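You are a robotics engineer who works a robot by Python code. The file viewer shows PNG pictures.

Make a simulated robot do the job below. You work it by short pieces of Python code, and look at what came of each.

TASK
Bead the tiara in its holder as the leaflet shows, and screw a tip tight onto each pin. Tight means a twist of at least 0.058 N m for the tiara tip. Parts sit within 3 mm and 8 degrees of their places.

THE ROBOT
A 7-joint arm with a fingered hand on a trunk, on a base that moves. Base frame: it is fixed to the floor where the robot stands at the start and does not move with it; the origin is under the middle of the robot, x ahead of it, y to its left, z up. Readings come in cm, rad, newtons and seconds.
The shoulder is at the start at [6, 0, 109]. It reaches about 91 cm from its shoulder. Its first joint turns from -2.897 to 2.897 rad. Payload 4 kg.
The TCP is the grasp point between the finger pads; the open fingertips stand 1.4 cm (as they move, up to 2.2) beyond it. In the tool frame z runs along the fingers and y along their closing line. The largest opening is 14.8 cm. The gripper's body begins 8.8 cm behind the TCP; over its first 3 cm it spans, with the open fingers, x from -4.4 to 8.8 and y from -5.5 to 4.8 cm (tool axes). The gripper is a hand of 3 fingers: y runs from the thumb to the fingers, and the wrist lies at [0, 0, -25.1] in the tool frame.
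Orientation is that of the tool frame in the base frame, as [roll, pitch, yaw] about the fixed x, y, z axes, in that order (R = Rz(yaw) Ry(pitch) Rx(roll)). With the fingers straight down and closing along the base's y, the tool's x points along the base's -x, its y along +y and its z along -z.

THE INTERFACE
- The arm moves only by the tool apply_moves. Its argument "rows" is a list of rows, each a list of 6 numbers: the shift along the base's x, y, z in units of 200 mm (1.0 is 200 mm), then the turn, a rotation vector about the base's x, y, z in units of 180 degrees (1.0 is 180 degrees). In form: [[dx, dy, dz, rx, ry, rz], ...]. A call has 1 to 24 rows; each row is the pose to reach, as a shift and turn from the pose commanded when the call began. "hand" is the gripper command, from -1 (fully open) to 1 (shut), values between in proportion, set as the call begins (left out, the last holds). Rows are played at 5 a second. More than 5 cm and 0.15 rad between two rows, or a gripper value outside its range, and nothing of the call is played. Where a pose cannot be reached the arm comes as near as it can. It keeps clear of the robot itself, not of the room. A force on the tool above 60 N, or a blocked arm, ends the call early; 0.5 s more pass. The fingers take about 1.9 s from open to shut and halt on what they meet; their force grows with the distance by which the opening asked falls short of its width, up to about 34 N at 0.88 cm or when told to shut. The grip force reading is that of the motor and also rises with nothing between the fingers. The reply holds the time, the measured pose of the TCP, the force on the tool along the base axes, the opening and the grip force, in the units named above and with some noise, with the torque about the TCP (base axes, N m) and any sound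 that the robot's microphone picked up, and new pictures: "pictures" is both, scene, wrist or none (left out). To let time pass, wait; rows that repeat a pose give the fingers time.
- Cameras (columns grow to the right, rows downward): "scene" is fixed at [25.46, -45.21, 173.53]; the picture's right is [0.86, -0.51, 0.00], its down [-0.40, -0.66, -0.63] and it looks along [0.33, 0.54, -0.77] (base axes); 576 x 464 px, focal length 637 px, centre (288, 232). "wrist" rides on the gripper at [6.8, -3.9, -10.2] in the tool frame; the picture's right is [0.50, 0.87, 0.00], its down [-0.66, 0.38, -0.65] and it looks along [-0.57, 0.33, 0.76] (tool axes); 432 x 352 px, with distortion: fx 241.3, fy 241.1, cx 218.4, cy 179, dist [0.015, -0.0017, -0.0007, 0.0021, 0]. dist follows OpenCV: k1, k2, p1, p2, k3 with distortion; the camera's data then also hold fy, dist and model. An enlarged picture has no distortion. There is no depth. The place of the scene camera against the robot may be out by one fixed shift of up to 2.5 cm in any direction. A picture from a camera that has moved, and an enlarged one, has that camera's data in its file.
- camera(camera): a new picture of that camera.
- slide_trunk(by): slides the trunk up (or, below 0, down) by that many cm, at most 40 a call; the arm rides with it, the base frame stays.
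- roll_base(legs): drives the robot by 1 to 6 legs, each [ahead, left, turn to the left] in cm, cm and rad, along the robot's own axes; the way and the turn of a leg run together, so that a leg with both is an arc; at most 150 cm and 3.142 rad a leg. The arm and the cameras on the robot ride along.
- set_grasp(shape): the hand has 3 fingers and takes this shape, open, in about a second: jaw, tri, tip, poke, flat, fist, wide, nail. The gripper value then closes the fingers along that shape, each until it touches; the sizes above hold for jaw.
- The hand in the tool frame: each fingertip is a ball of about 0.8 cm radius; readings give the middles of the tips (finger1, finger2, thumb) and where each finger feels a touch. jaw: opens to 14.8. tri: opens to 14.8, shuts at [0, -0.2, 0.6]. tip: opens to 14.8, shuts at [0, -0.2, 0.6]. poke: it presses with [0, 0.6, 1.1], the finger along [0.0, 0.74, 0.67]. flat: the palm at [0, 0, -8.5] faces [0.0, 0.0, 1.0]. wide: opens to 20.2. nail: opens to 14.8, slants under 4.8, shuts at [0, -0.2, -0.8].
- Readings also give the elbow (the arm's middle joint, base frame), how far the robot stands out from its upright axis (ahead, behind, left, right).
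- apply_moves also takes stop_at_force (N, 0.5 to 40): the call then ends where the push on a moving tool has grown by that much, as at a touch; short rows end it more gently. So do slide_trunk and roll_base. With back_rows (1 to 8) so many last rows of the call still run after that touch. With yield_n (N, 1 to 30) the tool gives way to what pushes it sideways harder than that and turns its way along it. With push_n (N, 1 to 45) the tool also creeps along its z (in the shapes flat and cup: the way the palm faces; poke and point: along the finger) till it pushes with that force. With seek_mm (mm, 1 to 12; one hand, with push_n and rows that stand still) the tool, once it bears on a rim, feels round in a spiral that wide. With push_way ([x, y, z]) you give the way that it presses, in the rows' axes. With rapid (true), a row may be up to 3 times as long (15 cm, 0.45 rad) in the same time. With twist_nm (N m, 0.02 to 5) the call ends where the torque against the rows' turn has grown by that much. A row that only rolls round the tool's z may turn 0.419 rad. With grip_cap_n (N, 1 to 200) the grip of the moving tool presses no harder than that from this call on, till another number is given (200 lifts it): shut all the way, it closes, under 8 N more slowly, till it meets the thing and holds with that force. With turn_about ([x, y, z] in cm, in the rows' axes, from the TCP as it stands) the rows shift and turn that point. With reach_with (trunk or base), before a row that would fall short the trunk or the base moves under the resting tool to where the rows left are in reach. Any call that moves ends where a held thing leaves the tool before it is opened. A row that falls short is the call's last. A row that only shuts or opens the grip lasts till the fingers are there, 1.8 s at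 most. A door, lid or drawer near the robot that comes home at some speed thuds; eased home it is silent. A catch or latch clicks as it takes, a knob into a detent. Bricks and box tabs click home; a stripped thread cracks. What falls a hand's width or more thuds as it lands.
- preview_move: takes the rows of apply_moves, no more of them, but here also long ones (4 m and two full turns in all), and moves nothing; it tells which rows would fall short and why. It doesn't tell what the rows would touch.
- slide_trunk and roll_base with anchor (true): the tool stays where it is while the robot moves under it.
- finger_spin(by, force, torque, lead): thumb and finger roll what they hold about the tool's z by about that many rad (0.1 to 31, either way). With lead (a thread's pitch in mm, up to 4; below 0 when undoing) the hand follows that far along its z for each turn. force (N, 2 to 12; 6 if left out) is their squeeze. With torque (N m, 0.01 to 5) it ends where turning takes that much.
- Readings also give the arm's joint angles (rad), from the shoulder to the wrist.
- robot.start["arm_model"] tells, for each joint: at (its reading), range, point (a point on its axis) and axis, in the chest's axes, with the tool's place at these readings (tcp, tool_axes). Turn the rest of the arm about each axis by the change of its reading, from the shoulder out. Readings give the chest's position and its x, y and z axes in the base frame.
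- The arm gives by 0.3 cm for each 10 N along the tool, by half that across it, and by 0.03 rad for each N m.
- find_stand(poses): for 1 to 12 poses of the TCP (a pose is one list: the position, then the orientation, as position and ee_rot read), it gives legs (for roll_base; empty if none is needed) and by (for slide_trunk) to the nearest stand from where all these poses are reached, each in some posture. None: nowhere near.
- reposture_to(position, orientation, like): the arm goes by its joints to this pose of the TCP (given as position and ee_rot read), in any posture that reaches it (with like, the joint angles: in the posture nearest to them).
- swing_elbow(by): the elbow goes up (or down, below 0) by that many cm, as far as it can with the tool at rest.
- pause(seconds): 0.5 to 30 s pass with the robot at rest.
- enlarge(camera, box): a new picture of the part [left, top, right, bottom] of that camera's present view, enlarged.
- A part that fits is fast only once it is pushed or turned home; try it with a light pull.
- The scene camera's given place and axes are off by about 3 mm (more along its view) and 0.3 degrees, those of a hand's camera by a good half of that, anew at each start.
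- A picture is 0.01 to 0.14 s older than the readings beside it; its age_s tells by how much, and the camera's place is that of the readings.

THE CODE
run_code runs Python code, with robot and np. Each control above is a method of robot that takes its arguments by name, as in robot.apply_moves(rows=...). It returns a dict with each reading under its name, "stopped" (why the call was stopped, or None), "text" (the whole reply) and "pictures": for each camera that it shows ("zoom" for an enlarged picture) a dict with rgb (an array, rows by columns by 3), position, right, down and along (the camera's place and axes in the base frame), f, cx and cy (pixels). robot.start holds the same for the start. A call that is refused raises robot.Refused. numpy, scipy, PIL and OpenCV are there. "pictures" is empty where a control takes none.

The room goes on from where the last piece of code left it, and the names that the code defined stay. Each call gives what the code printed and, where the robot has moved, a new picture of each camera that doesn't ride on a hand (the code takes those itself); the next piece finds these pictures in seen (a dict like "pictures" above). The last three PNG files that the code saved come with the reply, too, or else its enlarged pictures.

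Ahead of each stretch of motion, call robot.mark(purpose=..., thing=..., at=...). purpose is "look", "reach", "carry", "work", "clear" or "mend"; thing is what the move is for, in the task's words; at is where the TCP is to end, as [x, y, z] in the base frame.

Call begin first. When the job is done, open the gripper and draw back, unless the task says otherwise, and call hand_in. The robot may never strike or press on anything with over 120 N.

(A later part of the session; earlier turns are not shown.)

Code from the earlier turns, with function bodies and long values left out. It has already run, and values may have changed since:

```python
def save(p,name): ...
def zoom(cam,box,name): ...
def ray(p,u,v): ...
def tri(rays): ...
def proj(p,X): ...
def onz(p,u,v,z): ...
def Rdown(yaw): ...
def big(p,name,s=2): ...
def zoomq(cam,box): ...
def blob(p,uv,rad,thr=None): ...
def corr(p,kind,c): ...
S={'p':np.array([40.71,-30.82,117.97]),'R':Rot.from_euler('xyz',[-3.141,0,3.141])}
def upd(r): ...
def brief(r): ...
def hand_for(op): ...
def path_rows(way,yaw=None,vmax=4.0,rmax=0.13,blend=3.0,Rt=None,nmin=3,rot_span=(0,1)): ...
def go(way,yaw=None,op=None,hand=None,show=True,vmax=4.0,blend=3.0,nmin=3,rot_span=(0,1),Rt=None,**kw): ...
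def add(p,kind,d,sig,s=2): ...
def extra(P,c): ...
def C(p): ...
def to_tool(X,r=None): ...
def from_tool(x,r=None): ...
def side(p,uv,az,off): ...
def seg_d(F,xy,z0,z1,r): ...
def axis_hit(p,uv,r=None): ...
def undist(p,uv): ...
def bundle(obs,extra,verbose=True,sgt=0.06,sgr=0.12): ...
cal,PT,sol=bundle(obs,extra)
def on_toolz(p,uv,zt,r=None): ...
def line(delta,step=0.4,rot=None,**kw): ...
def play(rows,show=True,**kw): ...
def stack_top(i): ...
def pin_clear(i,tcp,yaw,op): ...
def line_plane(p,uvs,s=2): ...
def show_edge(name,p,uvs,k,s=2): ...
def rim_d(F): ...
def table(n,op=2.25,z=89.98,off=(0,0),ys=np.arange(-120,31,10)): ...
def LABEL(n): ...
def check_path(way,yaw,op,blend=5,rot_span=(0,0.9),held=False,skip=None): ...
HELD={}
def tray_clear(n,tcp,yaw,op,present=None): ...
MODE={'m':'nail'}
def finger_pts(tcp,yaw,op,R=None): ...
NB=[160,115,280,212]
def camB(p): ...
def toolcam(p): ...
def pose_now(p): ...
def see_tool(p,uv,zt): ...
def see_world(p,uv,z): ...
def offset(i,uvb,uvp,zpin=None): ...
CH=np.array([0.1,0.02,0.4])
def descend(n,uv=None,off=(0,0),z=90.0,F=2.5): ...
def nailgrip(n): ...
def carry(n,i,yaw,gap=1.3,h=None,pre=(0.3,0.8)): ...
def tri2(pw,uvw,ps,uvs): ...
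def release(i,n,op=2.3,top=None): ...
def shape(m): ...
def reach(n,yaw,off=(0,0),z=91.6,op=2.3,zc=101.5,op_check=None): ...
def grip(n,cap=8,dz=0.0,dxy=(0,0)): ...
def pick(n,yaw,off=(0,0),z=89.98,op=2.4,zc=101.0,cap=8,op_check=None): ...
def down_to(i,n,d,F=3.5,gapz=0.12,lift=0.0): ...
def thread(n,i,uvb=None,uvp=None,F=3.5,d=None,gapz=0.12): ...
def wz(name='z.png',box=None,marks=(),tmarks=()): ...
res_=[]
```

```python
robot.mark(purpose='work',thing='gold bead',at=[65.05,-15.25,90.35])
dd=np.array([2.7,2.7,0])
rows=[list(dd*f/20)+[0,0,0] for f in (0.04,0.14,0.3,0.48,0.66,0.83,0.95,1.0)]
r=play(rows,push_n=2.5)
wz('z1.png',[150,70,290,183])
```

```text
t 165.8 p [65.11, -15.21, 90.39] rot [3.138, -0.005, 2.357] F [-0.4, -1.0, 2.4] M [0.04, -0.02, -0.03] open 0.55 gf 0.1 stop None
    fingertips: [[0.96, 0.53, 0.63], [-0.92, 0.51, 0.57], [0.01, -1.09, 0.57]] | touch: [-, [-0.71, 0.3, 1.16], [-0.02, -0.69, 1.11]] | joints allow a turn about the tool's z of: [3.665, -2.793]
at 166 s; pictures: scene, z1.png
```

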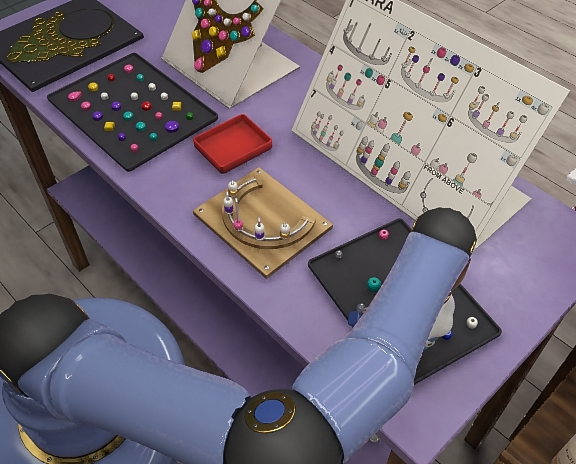

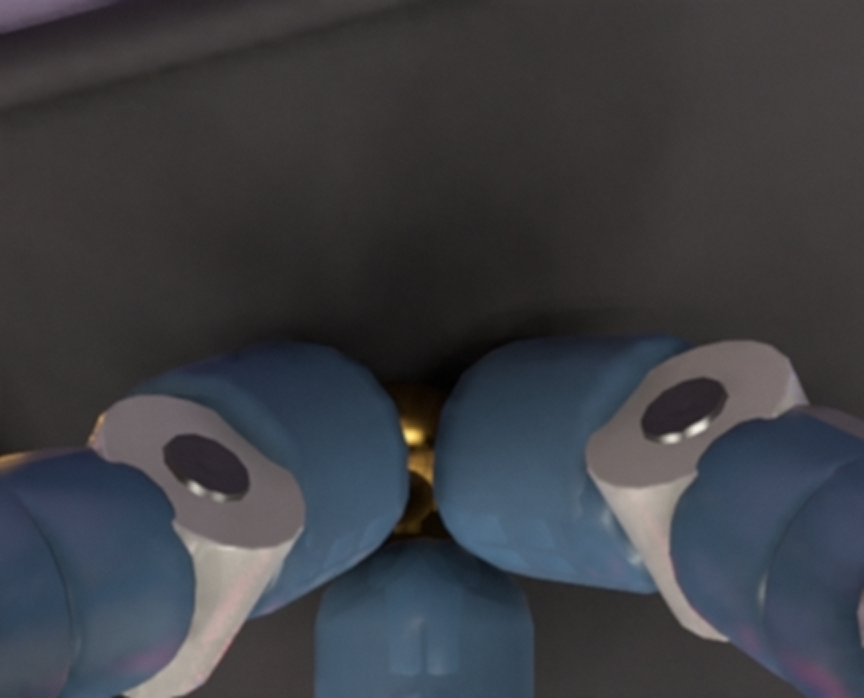

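```python
p=S['p'].copy(); PT['gold4'][:2]=[p[0]-0.15,p[1]-0.15]
robot.mark(purpose='reach',thing='gold bead',at=[p[0],p[1],88.3])
r=play([[0,0,z/20,0,0,0] for z in (0.5,1.6,2.6)])
shape('nail')
r=play([[0]*6],hand=hand_for(2.4),grip_cap_n=200)
wz('z1.png',[160,80,280,177],marks=[PT['gold4']])
```

```text
t 166.8 p [65.01, -15.17, 92.93] rot [3.138, -0.001, 2.358] F [1.0, -0.1, 0.3] M [0.0, -0.03, 0.06] open 0.52 gf 0.0 stop None
    fingertips: [[0.96, 0.53, 0.63], [-0.92, 0.51, 0.57], [0.0, -0.96, 0.67]] | joints allow a turn about the tool's z of: [3.665, -2.793]
shape nail 13.86 None
t 170.4 p [65.01, -15.17, 92.9] rot [3.14, -0.003, 2.358] F [0.2, 0.1, -0.2] M [0.01, 0.02, 0.01] open 2.43 gf 0.0 stop None
    mean force: [-0.11, -0.02, 0.04] | fingertips: [[1.48, 0.94, -0.97], [-1.47, 0.93, -0.92], [0.01, -2.09, -0.88]] | joints allow a turn about the tool's z of: [3.665, -2.793]
  predicted px 393 350
at 170 s; pictures: scene, z1.png
```

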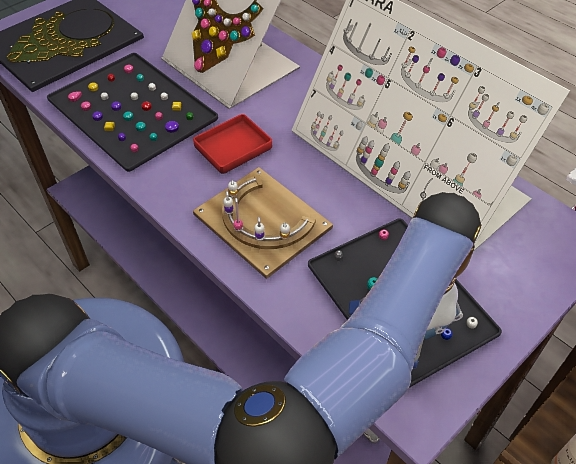

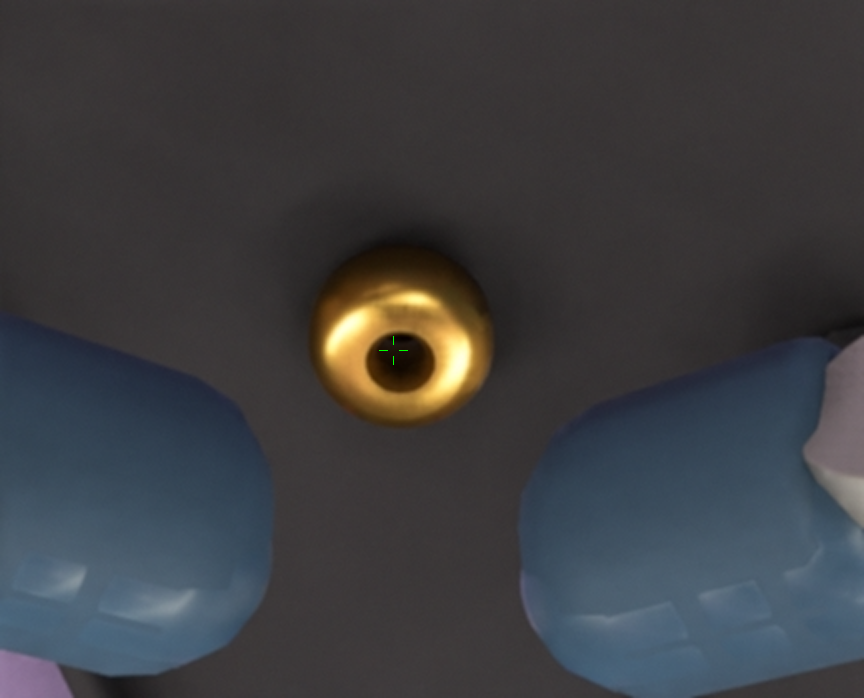

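```python
PT['gold4'][:2]=see_world(S['z'],(400,362),PT['gold4'][2])[:2]
r=descend('gold4',None,z=88.25,F=3)
if r['position'][2]<88.6:
    r=nailgrip('gold4')
wz('z1.png',NB,tmarks=[[0.19,-0.05,-1.0]])
```

```text
bead seen [ 65.09 -15.33  89.27] shift [ 0.09 -0.21]
t 173.3 p [65.2, -15.37, 88.51] rot [3.14, -0.003, 2.358] F [1.3, 0.0, 0.9] M [-0.02, 0.02, -0.02] open 2.37 gf 0.1 stop stopped in row 6: the force on the tool changed by as much as was asked; the commanded pose now lies on the row's line, as far along as the tool got
    fingertips: [[1.8, 0.99, -0.74], [-1.7, 1.08, -0.81], [0.04, -1.94, -0.76]] | touch: [-, -, [-0.01, -2.02, 0.07]] | joints allow a turn about the tool's z of: [3.665, -2.793] | stopped in row 6: the force on the tool changed by as much as was asked; the commanded pose now lies on the row's line, as far along as the tool got
t 174.7 p [65.35, -15.36, 88.14] rot [3.138, -0.001, 2.358] F [0.4, 0.7, 7.5] M [0.02, -0.01, 0.02] open 1.51 gf 14.3 stop None
    mean force: [0.06, 0.53, 6.11] | fingertips: [[1.21, 0.51, -1.04], [-1.17, 0.75, -1.05], [0.03, -1.25, -0.98]] | touch: [[0.78, 0.39, -0.89], [-0.74, 0.48, -0.82], [0.0, -0.75, -0.85]] | joints allow a turn about the tool's z of: [3.665, -2.793]
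  predicted px 419 421
at 175 s; pictures: scene, z1.png
```

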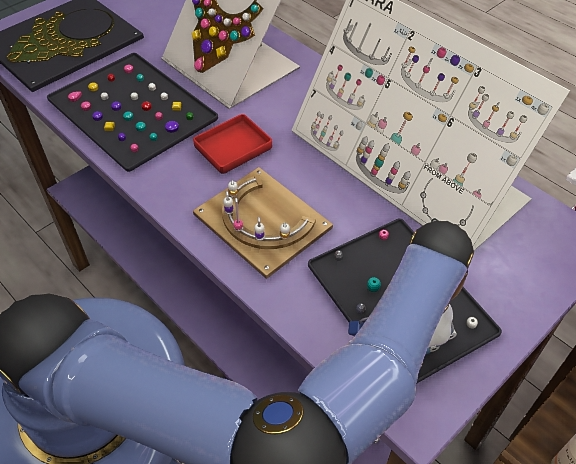

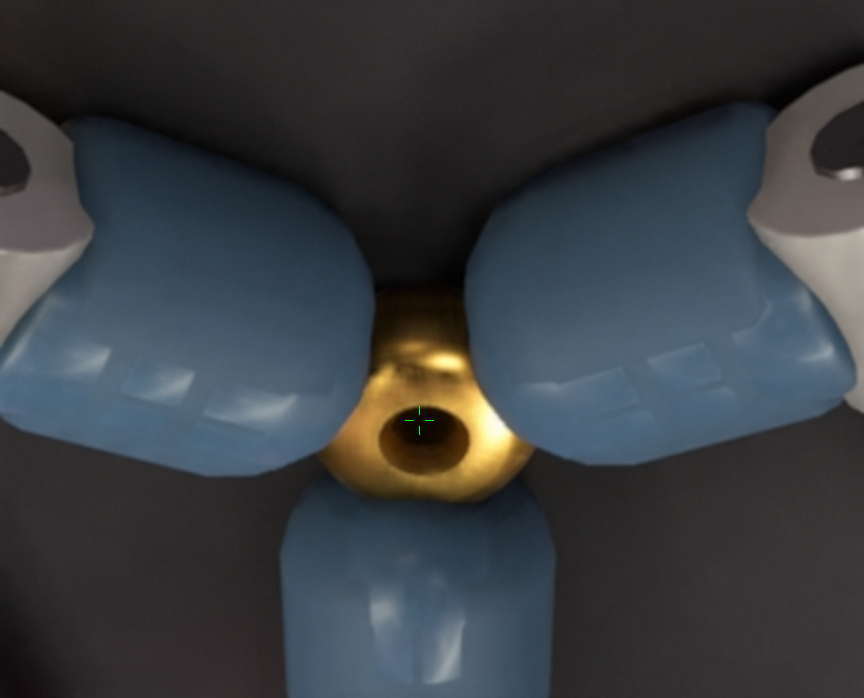

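```python
HELD['zt']=-0.97
r=carry('gold4',3,-18); print(r['joint angles'],r['elbow'])
```

```text
rows 16 least pin clearance 1.49
t 178.6 p [54.17, 16.79, 98.9] rot [-3.139, 0.002, 2.823] F [-0.2, -0.7, -0.7] M [-0.01, 0.0, -0.01] open 1.4 gf 13.6 stop None
    fingertips: [[1.2, 0.61, -0.88], [-1.17, 0.75, -1.05], [0.03, -1.25, -0.98]] | touch: [[0.69, 0.4, -0.55], [-0.67, 0.52, -0.6], [-0.09, -0.76, -0.66]] | joints allow a turn about the tool's z of: [3.491, -3.316]
  predicted px 414 381
  predicted px 417 584
[-2.091, -0.897, -1.511, 2.07, -0.942, 1.311, 0.105] [44.35, -13.57, 130.36]
at 179 s; pictures: scene, z.png
```

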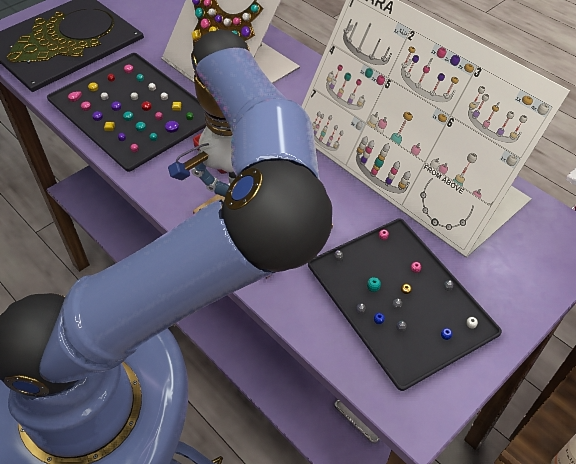

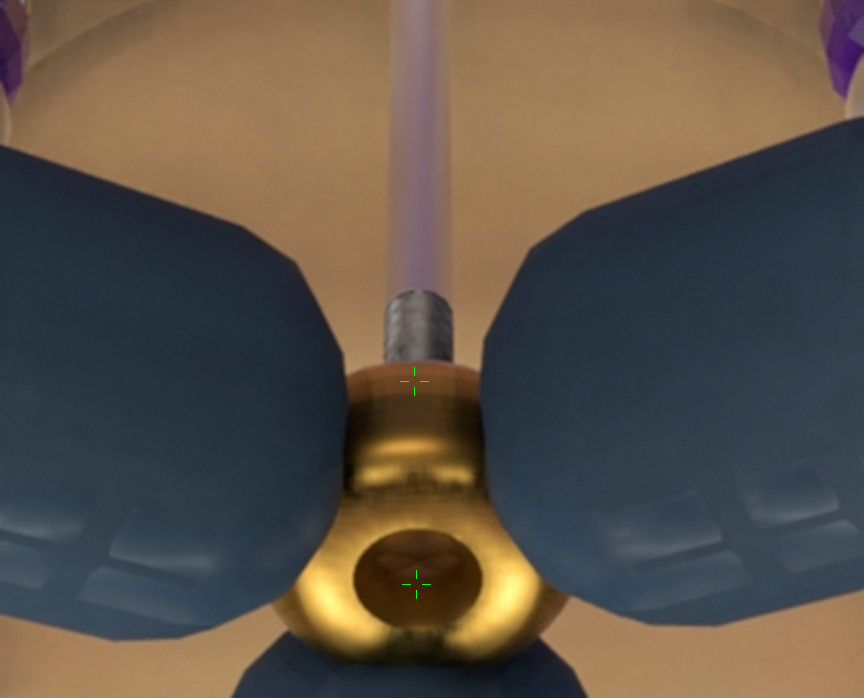

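```python
r=thread('gold4',3,(418,579),(419,392))
```

```text
bead in tool [ 0.13  0.01 -0.97] pin [54.33 16.95 97.93] vs [54.26 16.91 97.93] shift [0.28 0.06]
left over [0.09 0.11]
t 180.8 p [54.28, 16.95, 97.77] rot [3.141, 0.002, 2.824] F [0.0, 0.7, 1.0] M [0.04, 0.03, 0.02] open 1.4 gf 13.5 stop stopped in row 5: the force on the tool changed by as much as was asked; the commanded pose now lies on the row's line, as far along as the tool got
    fingertips: [[1.22, 0.69, -1.03], [-1.29, 0.63, -0.96], [0.03, -1.25, -0.98]] | touch: [[0.71, 0.37, -0.49], [-0.67, 0.45, -0.5], [-0.05, -0.76, -0.62]] | joints allow a turn about the tool's z of: [3.491, -3.316] | stopped in row 5: the force on the tool changed by as much as was asked; the commanded pose now lies on the row's line, as far along as the tool got
end z 92.25 joints [-2.108, -0.906, -1.545, 2.073, -0.963, 1.288, 0.108]
at 181 s; pictures: scene, z1.png
```

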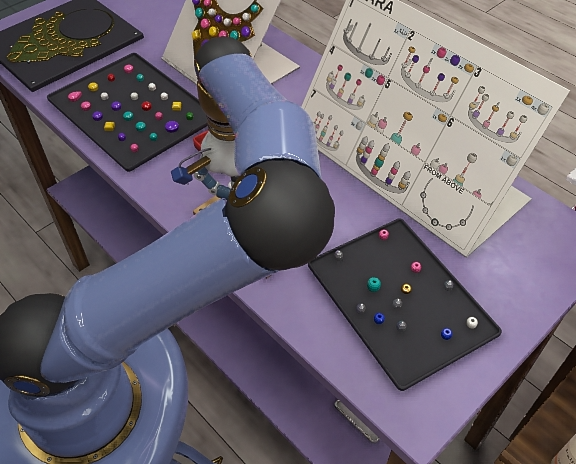

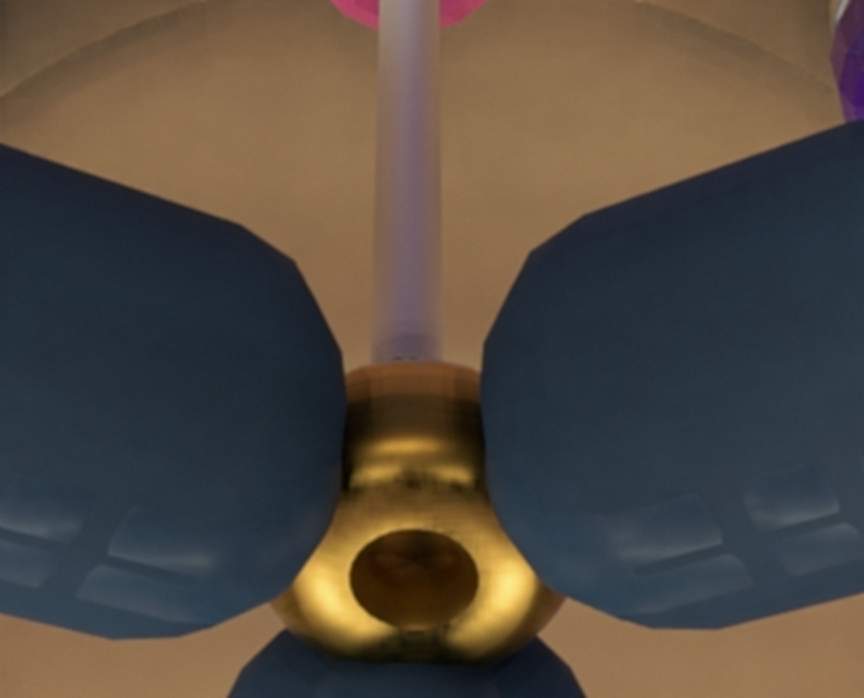

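```python
P,R=pose_now(S['z']);print(P)
def pin_from_ring(i,uv,dz=0.72):
    P,R=pose_now(S['z']);return see_world(S['z'],uv,PT[f'T{i}'][2]-dz)-0.2*R.apply([0.866,-0.5,0])
bw=R.apply(see_tool(S['z'],(415,579),HELD['zt']))+P
X=pin_from_ring(3,(406,358));print(X.round(2),bw.round(2),(X-bw).round(2))
wz('z1.png',[178,85,262,153],marks=[[*PT['T3'][:2],PT['B3'][2]+1.32]])
```

```text
[54.41898492 16.95414693 97.77554323]
[54.28 16.94 97.21] [54.3  16.99 98.75] [-0.02 -0.05 -1.54]
  predicted px 406 294
at 181 s; pictures: z1.png
```

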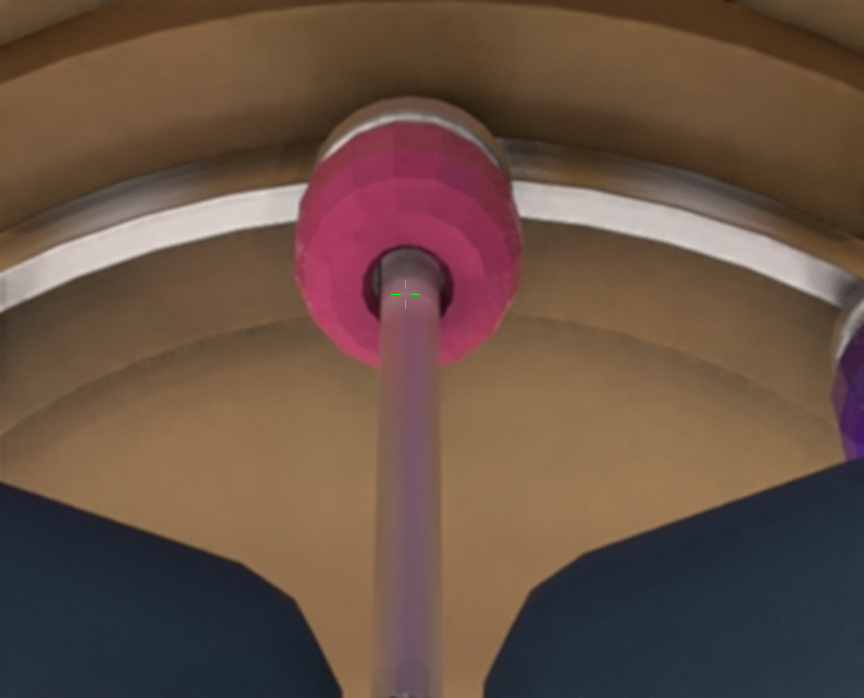

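```python
r=down_to(3,'gold4',np.array([-0.06,-0.06]),lift=0.1,F=4.5)
```

```text
t 182.3 p [54.55, 16.99, 97.41] rot [3.141, 0.002, 2.824] F [-1.5, -0.9, -0.2] M [0.02, 0.02, 0.02] open 1.4 gf 13.8 stop stopped in row 5: the force on the tool changed by as much as was asked; the commanded pose now lies on the row's line, as far along as the tool got
    fingertips: [[1.27, 0.56, -0.94], [-1.29, 0.63, -0.96], [0.03, -1.25, -0.98]] | touch: [[0.73, 0.36, -0.5], [-0.71, 0.46, -0.56], [-0.02, -0.81, -0.62]] | joints allow a turn about the tool's z of: [3.491, -3.316] | stopped in row 5: the force on the tool changed by as much as was asked; the commanded pose now lies on the row's line, as far along as the tool got
end z 92.25 joints [-2.114, -0.909, -1.559, 2.077, -0.97, 1.278, 0.11]
at 182 s; pictures: scene, z1.png
```

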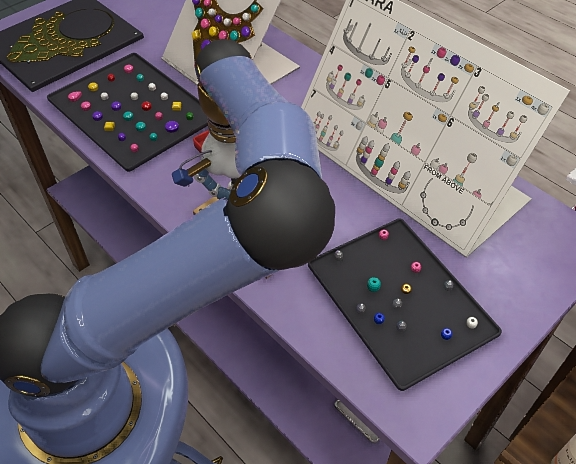

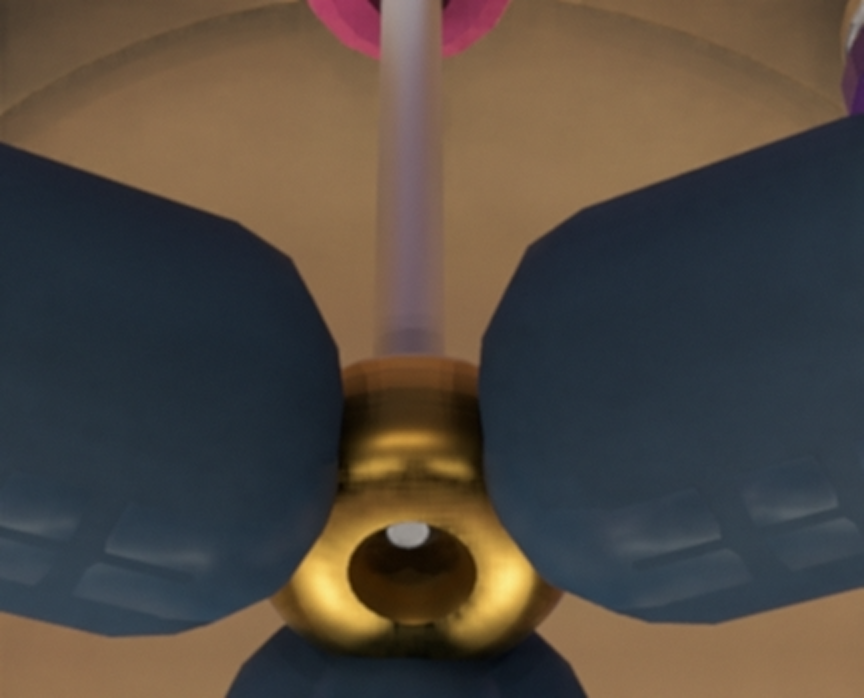

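```python
r=down_to(3,'gold4',np.array([-0.1,-0.05]),F=4.5)
```

```text
t 185.1 p [54.39, 16.89, 92.1] rot [3.141, 0.002, 2.821] F [-0.3, -0.1, 1.0] M [0.02, 0.0, 0.0] open 1.39 gf 13.5 stop None
    fingertips: [[1.27, 0.56, -0.94], [-1.29, 0.63, -0.96], [0.03, -1.25, -0.98]] | touch: [[0.76, 0.35, -0.48], [-0.7, 0.43, -0.43], [-0.09, -0.78, -0.58]] | joints allow a turn about the tool's z of: [3.491, -3.316]
end z 92.25 joints [-2.162, -0.953, -1.688, 2.135, -1.075, 1.171, 0.166]
at 185 s; pictures: scene, z1.png
```

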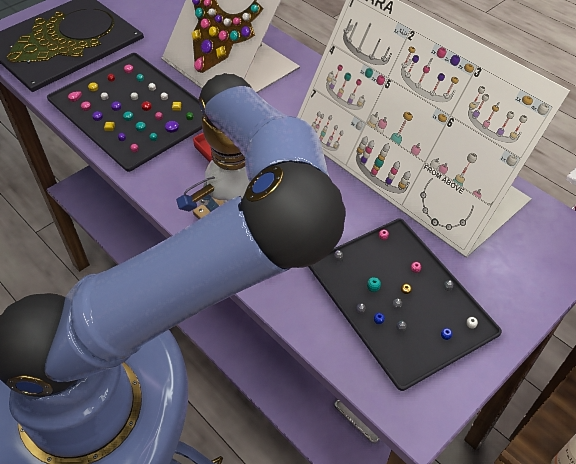

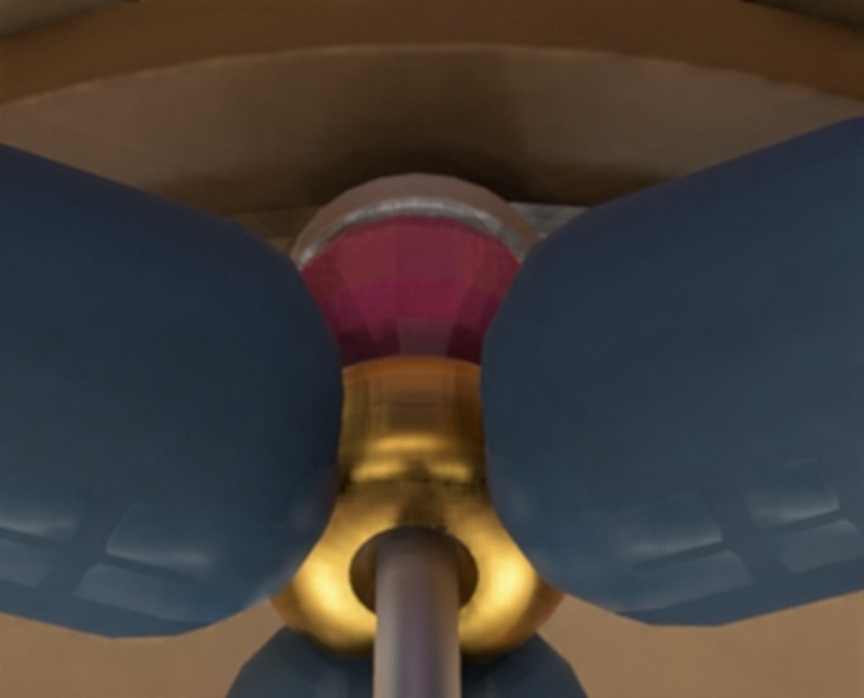

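```python
release(3,'gold4',top=101.2)
robot.mark(purpose='reach',thing='pink bead',at=[75.0,3.9,90.0])
shape('tip')
table('pink1',off=(0,-0.4),z=90.03,op=2.15,ys=[-10,-5,0,5,10])
reach('pink1',0,off=(0,-0.4),z=91.9,op=2.15,op_check=9,zc=101.5); wz('z1.png',[160,90,280,187],marks=[PT['pink1']])
```

```text
t 187.4 p [54.55, 16.89, 101.21] rot [3.14, 0.002, 2.824] F [-0.4, 0.5, -0.8] M [0.0, 0.0, -0.02] open 2.33 gf 0.1 stop None
    fingertips: [[1.57, 0.86, -0.77], [-1.77, 0.93, -0.75], [0.0, -1.89, -0.94]] | joints allow a turn about the tool's z of: [3.665, -3.316]
shape tip 14.46 None
pink1 -10:3.2/-0.2 -5:3.1/-0.0 0:3.0/0.0 5:3.0/-0.1 10:3.1/-0.2
rows 11 least pin clearance 1.84
rows 11 least pin clearance 2.12
t 191.1 p [75.06, 3.76, 91.92] rot [-3.141, -0.002, 3.141] F [-0.4, 0.7, 0.3] M [-0.04, 0.0, -0.01] open 2.06 gf 0.0 stop None
    fingertips: [[1.29, 0.73, 0.39], [-1.18, 0.69, 0.36], [0.03, -1.6, 0.49]] | joints allow a turn about the tool's z of: [4.189, -2.269]
  predicted px 468 384
at 191 s; pictures: scene, z1.png
```

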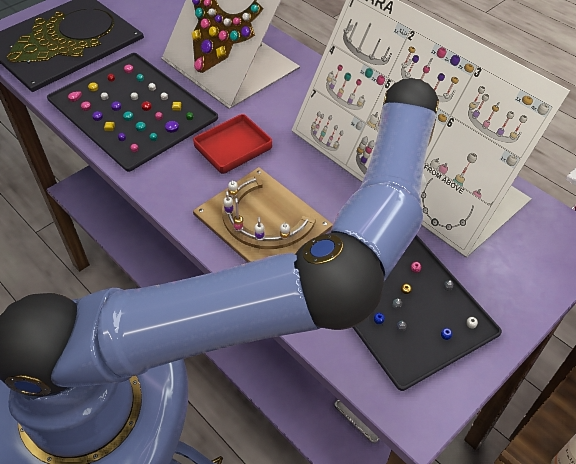

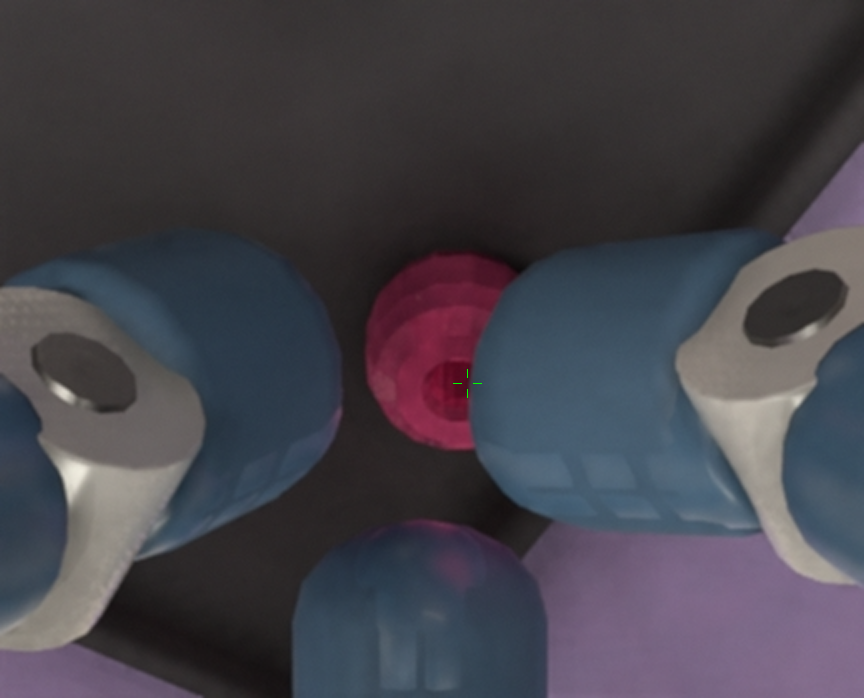

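```python
wz('z1.png',[160,90,280,187],marks=[PT['pink1']])
```

```text
predicted px 468 384
at 191 s; pictures: z1.png
```

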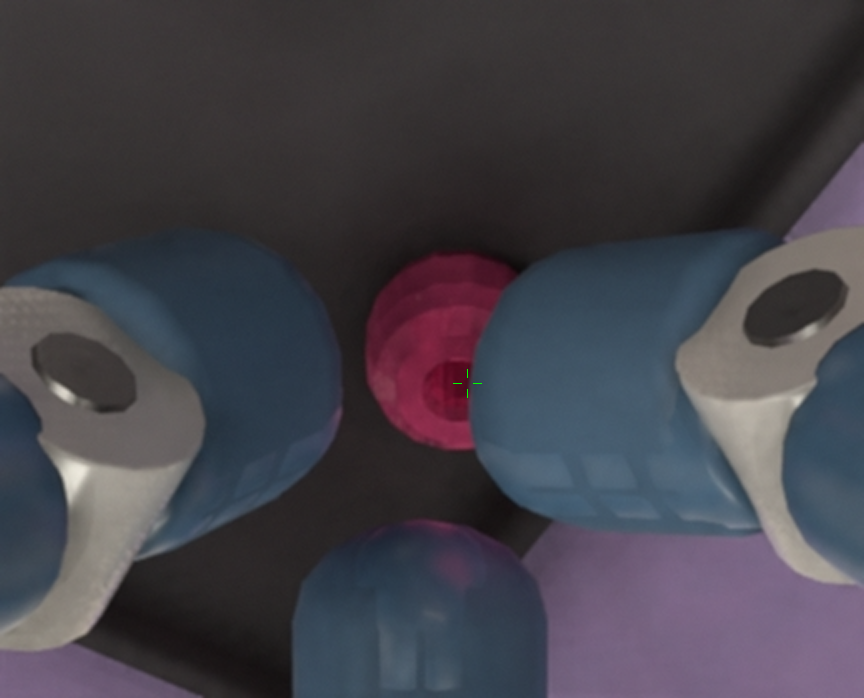

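```python
b=see_world(S['z'],(460,391),PT['pink1'][2]);P,R=pose_now(S['z']);d=b-(R.apply(CH)+P)+[0,-0.4,0];print(b,d)
r=play([[d[0]/20,d[1]/20,-0.2/20,0,0,0],[d[0]/20,d[1]/20,-0.5/20,0,0,0]])
wz('z1.png',[160,90,280,187],marks=[b]); PT['pink1'][:2]=b[:2]
```

```text
[75.0569142   4.2944138  89.62829317] [ 0.11831977  0.0468839  -1.92762529]
t 191.9 p [75.16, 3.88, 91.37] rot [-3.141, 0.0, 3.141] F [0.2, -0.5, -0.1] M [0.01, 0.01, 0.03] open 2.17 gf 0.0 stop None
    fingertips: [[1.53, 0.94, 0.59], [-1.59, 0.84, 0.47], [0.05, -1.93, 0.56]] | joints allow a turn about the tool's z of: [4.189, -2.269]
  predicted px 456 415
at 192 s; pictures: scene, z1.png
```

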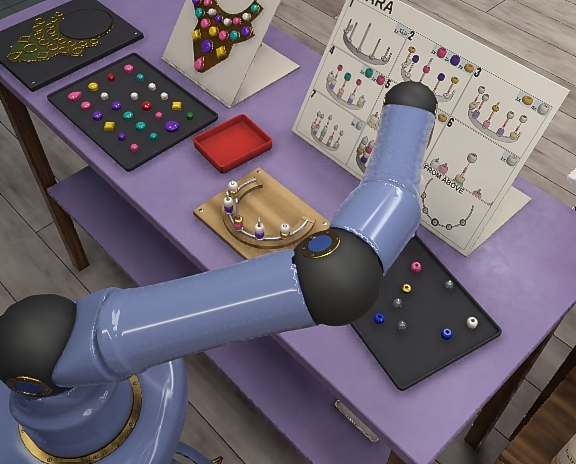

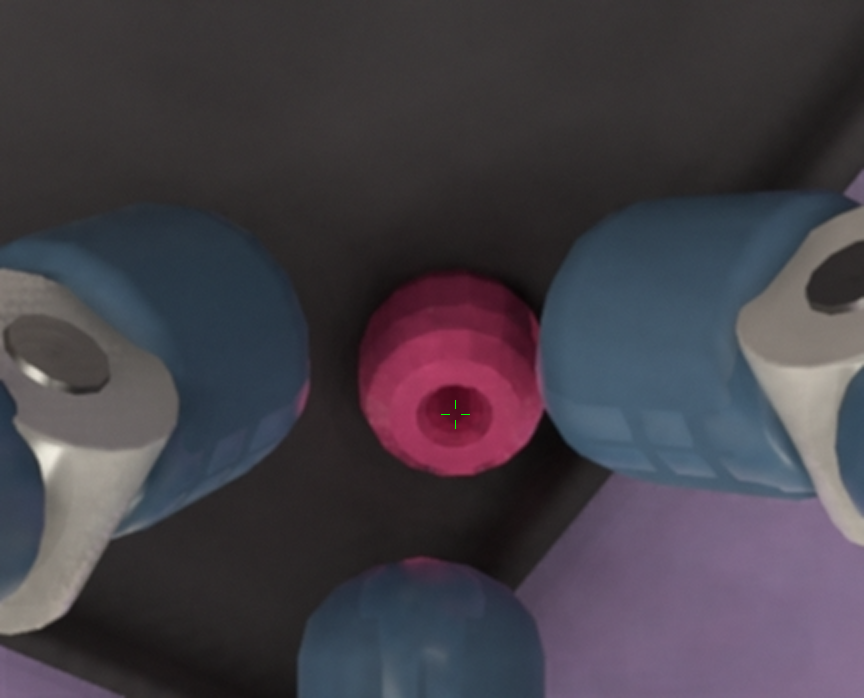

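```python
SHOW={'z.png','z1.png','zg.png'}
r=descend('pink1',(455,416),off=(0,-0.4),z=89.98)
if r['position'][2]<90.12:
    r=grip('pink1',dz=-0.03)
    if 0.9<r['opening']<1.6 and r['grasp_force']>6 and HELD['zt']<0.48: carry('pink1',2,-55)
```

```text
bead seen [75.07  4.29 89.63] shift [ 0.04 -0.06]
t 193.4 p [74.96, 3.89, 90.08] rot [-3.139, 0.0, 3.141] F [0.1, 0.0, 1.0] M [0.01, -0.04, 0.0] open 2.17 gf 0.2 stop None
    fingertips: [[1.53, 0.94, 0.59], [-1.59, 0.84, 0.47], [0.05, -1.93, 0.56]] | joints allow a turn about the tool's z of: [4.014, -2.269]
t 195.0 p [74.96, 3.89, 90.09] rot [-3.141, 0.0, 3.141] F [-0.3, 0.0, 0.8] M [0.04, -0.01, 0.03] open 1.17 gf 8.1 stop None
    fingertips: [[1.24, 0.59, 0.53], [-1.33, 0.57, 0.55], [-0.05, -1.1, 0.51]] | touch: [[0.7, 0.55, 0.71], [-0.75, 0.51, 0.76], [-0.11, -0.58, 0.68]] | joints allow a turn about the tool's z of: [4.014, -2.269]
held top at tool z 0.53
at 195 s; pictures: scene, zg.png
```

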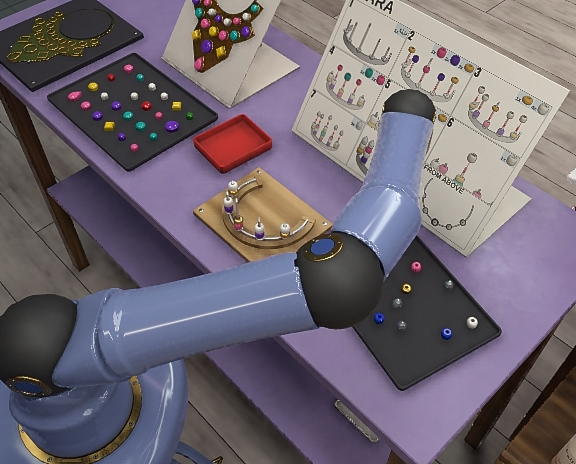

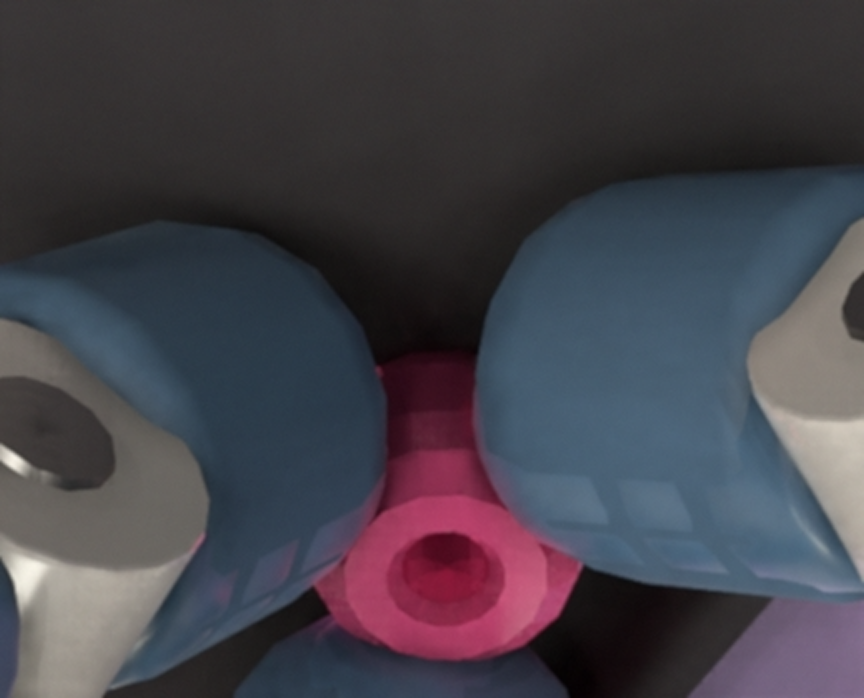

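```python
HELD['zt']=0.46; SHOW={'z.png','z1.png'}
r=carry('pink1',2,-55)
```

```text
rows 14 least pin clearance 1.08
t 198.6 p [54.67, 20.79, 98.34] rot [-3.137, 0.002, 2.179] F [0.4, -0.6, 0.3] M [-0.01, 0.03, 0.02] open 1.19 gf 7.6 stop None
    fingertips: [[1.24, 0.59, 0.53], [-1.37, 0.78, 0.48], [-0.09, -0.97, 0.54]] | touch: [[0.68, 0.53, 0.75], [-0.9, 0.67, 0.71], [-0.08, -0.49, 0.69]] | joints allow a turn about the tool's z of: [2.793, -4.014]
  predicted px 435 311
  predicted px 417 554
at 199 s; pictures: scene, z.png
```

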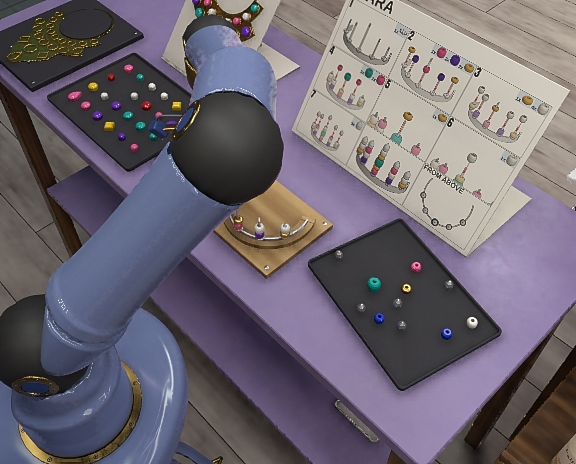

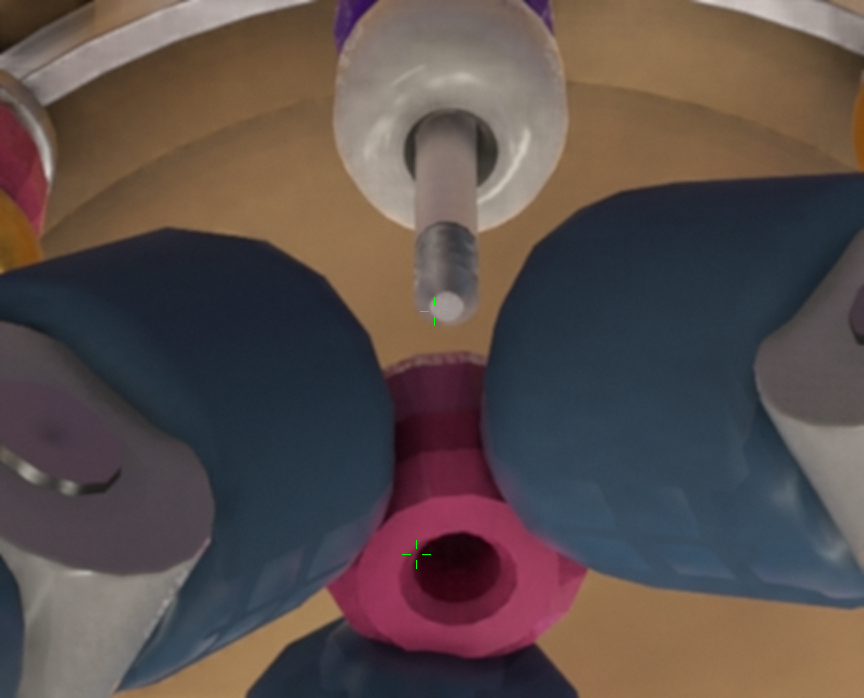

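```python
r=thread('pink1',2,(458,578),(447,306))
for n in ('pink2',): table(n,z=90.0,op=2.3,ys=np.arange(-120,31,10))
table('teal',z=90.1,op=2.8,ys=np.arange(-120,31,10))
```

```text
bead in tool [0.08 0.29 0.46] pin [54.58 21.1  95.59] vs [54.58 21.02 95.59] shift [-0.25  0.06]
left over [-0.01 -0.11]
t 201.1 p [54.49, 20.94, 95.54] rot [3.139, -0.002, 2.181] F [0.1, -1.2, -0.1] M [0.01, 0.02, 0.02] open 1.13 gf 8.2 stop None
    fingertips: [[1.24, 0.59, 0.53], [-1.37, 0.78, 0.48], [-0.02, -1.15, 0.55]] | touch: [[0.8, 0.45, 0.72], [-0.84, 0.62, 0.66], [-0.12, -0.46, 0.69]] | joints allow a turn about the tool's z of: [2.793, -4.014]
end z 95.51 joints [-2.304, -0.742, -1.792, 2.026, -0.836, 1.093, 0.696]
pink2 -120:1.6/1.1 -110:1.3/1.3 -100:1.1/1.6 -90:1.2/1.8 -80:1.0/1.5 -70:0.8/1.2 -60:0.6/1.0 -50:0.7/0.9 -40:0.9/0.8 -30:1.2/0.8 -20:1.5/0.8 -10:1.8/0.9 0:1.6/1.1 10:1.3/1.3 20:1.1/1.6 30:1.2/1.8
teal -120:0.6/2.8 -110:0.3/2.6 -100:0.2/2.5 -90:0.4/2.4 -80:0.7/2.5 -70:0.4/2.6 -60:0.2/2.9 -50:0.3/3.2 -40:0.7/3.6 -30:1.1/4.0 -20:1.5/3.5 -10:1.1/3.1 0:0.6/2.8 10:0.3/2.6 20:0.2/2.5 30:0.4/2.4
at 201 s; pictures: scene, z1.png
```

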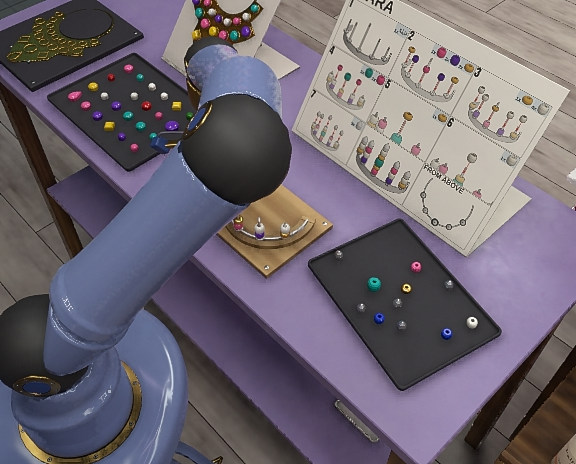

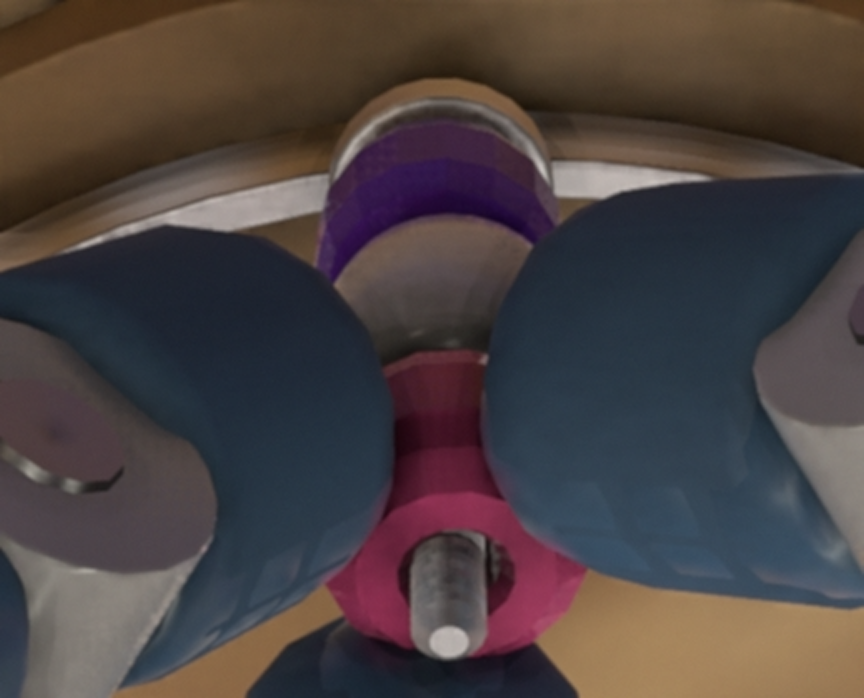

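```python
release(2,'pink1')
if pick('pink2',-10,z=89.98,op=2.4): carry('pink2',4,10)
```

```text
t 203.2 p [54.4, 20.75, 97.81] rot [3.139, -0.002, 2.181] F [0.1, 0.6, -0.7] M [0.01, 0.0, 0.02] open 2.32 gf 0.0 stop None
    fingertips: [[1.62, 1.02, 0.63], [-1.72, 0.83, 0.49], [0.01, -1.82, 0.64]] | joints allow a turn about the tool's z of: [2.793, -4.014]
rows 14 least pin clearance 1.48
t 206.4 p [75.57, -3.7, 91.88] rot [-3.137, -0.001, 2.964] F [-0.1, 0.5, -0.4] M [0.0, -0.01, 0.01] open 2.25 gf 0.1 stop None
    fingertips: [[1.62, 1.02, 0.63], [-1.85, 0.97, 0.61], [-0.04, -1.93, 0.64]] | joints allow a turn about the tool's z of: [4.014, -2.269]
  predicted px 390 358
bead seen [75.43 -3.81 89.63] shift [-0.02 -0.18]
t 207.9 p [75.53, -3.91, 89.97] rot [-3.135, -0.001, 2.964] F [0.4, -0.5, -0.7] M [-0.01, -0.01, -0.01] open 2.25 gf 0.1 stop None
    fingertips: [[1.62, 1.02, 0.63], [-1.85, 0.97, 0.61], [-0.04, -1.93, 0.64]] | joints allow a turn about the tool's z of: [4.014, -2.269]
t 209.1 p [75.52, -3.9, 89.99] rot [-3.135, 0.0, 2.964] F [0.0, 0.4, -0.6] M [0.01, 0.0, 0.01] open 1.28 gf 7.6 stop None
    mean force: [0.27, -0.37, 0.27] | fingertips: [[1.3, 0.55, 0.49], [-1.21, 0.64, 0.6], [0.03, -1.3, 0.49]] | touch: [[0.71, 0.41, 0.77], [-0.67, 0.44, 0.53], [0.1, -0.75, 0.74]] | joints allow a turn about the tool's z of: [4.014, -2.269]
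held top at tool z 0.35
rows 12 least pin clearance 0.97
t 212.3 p [56.49, 13.3, 98.56] rot [3.139, 0.003, -2.961] F [-0.3, -0.6, -0.1] M [0.01, 0.03, -0.02] open 1.25 gf 7.8 stop None
    fingertips: [[1.06, 0.6, 0.47], [-1.21, 0.64, 0.6], [0.03, -1.3, 0.49]] | touch: [[0.67, 0.38, 0.69], [-0.66, 0.35, 0.62], [0.05, -0.76, 0.71]] | joints allow a turn about the tool's z of: [4.189, -2.618]
  predicted px 433 293
  predicted px 417 566
at 212 s; pictures: scene, z.png
```

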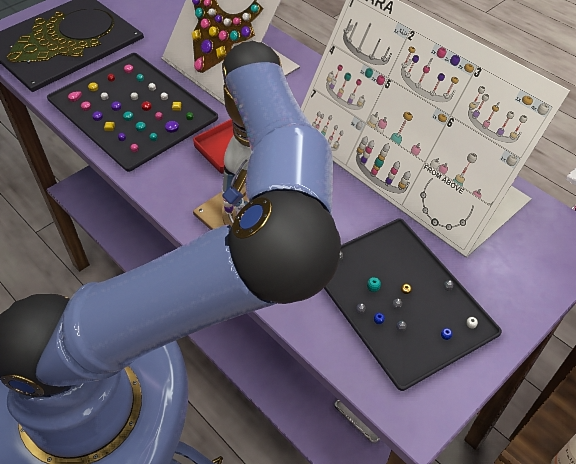

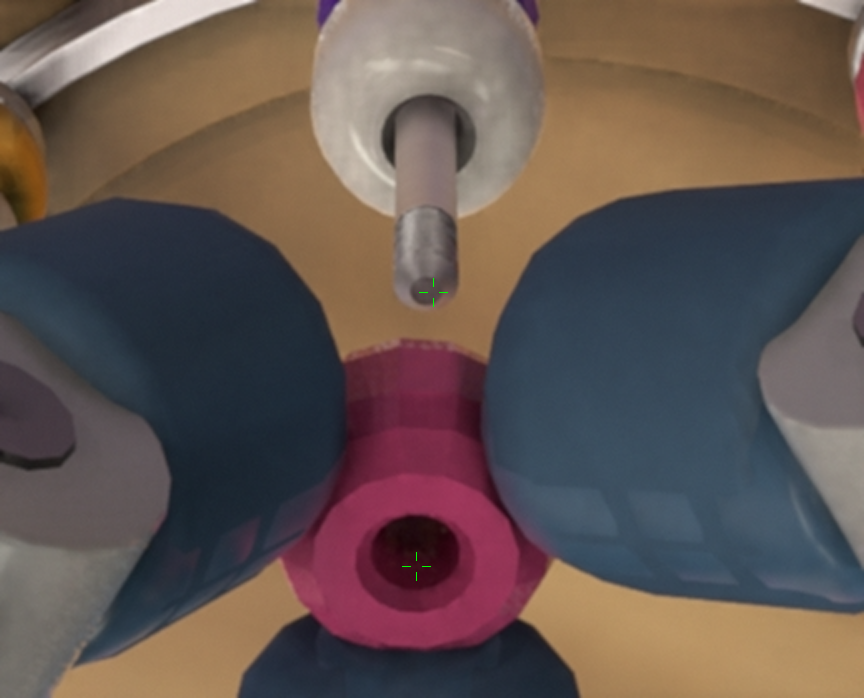

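```python
r=thread('pink2',4,(415,562),(427,290))
```

```text
bead in tool [ 0.12 -0.    0.35] pin [56.31 13.32 95.58] vs [56.31 13.36 95.58] shift [-0.11  0.01]
left over [-0.1  -0.12]
t 215.1 p [56.29, 13.24, 95.38] rot [3.137, 0.003, -2.961] F [0.3, 0.5, 0.3] M [0.01, -0.03, -0.04] open 1.22 gf 8.1 stop None
    fingertips: [[1.13, 0.73, 0.61], [-1.21, 0.64, 0.6], [0.03, -1.3, 0.49]] | touch: [[0.67, 0.43, 0.7], [-0.74, 0.33, 0.68], [0.0, -0.78, 0.74]] | joints allow a turn about the tool's z of: [4.189, -2.618]
end z 95.41 joints [-2.016, -0.955, -1.585, 2.1, -1.026, 1.258, -0.464]
at 215 s; pictures: scene, z1.png
```

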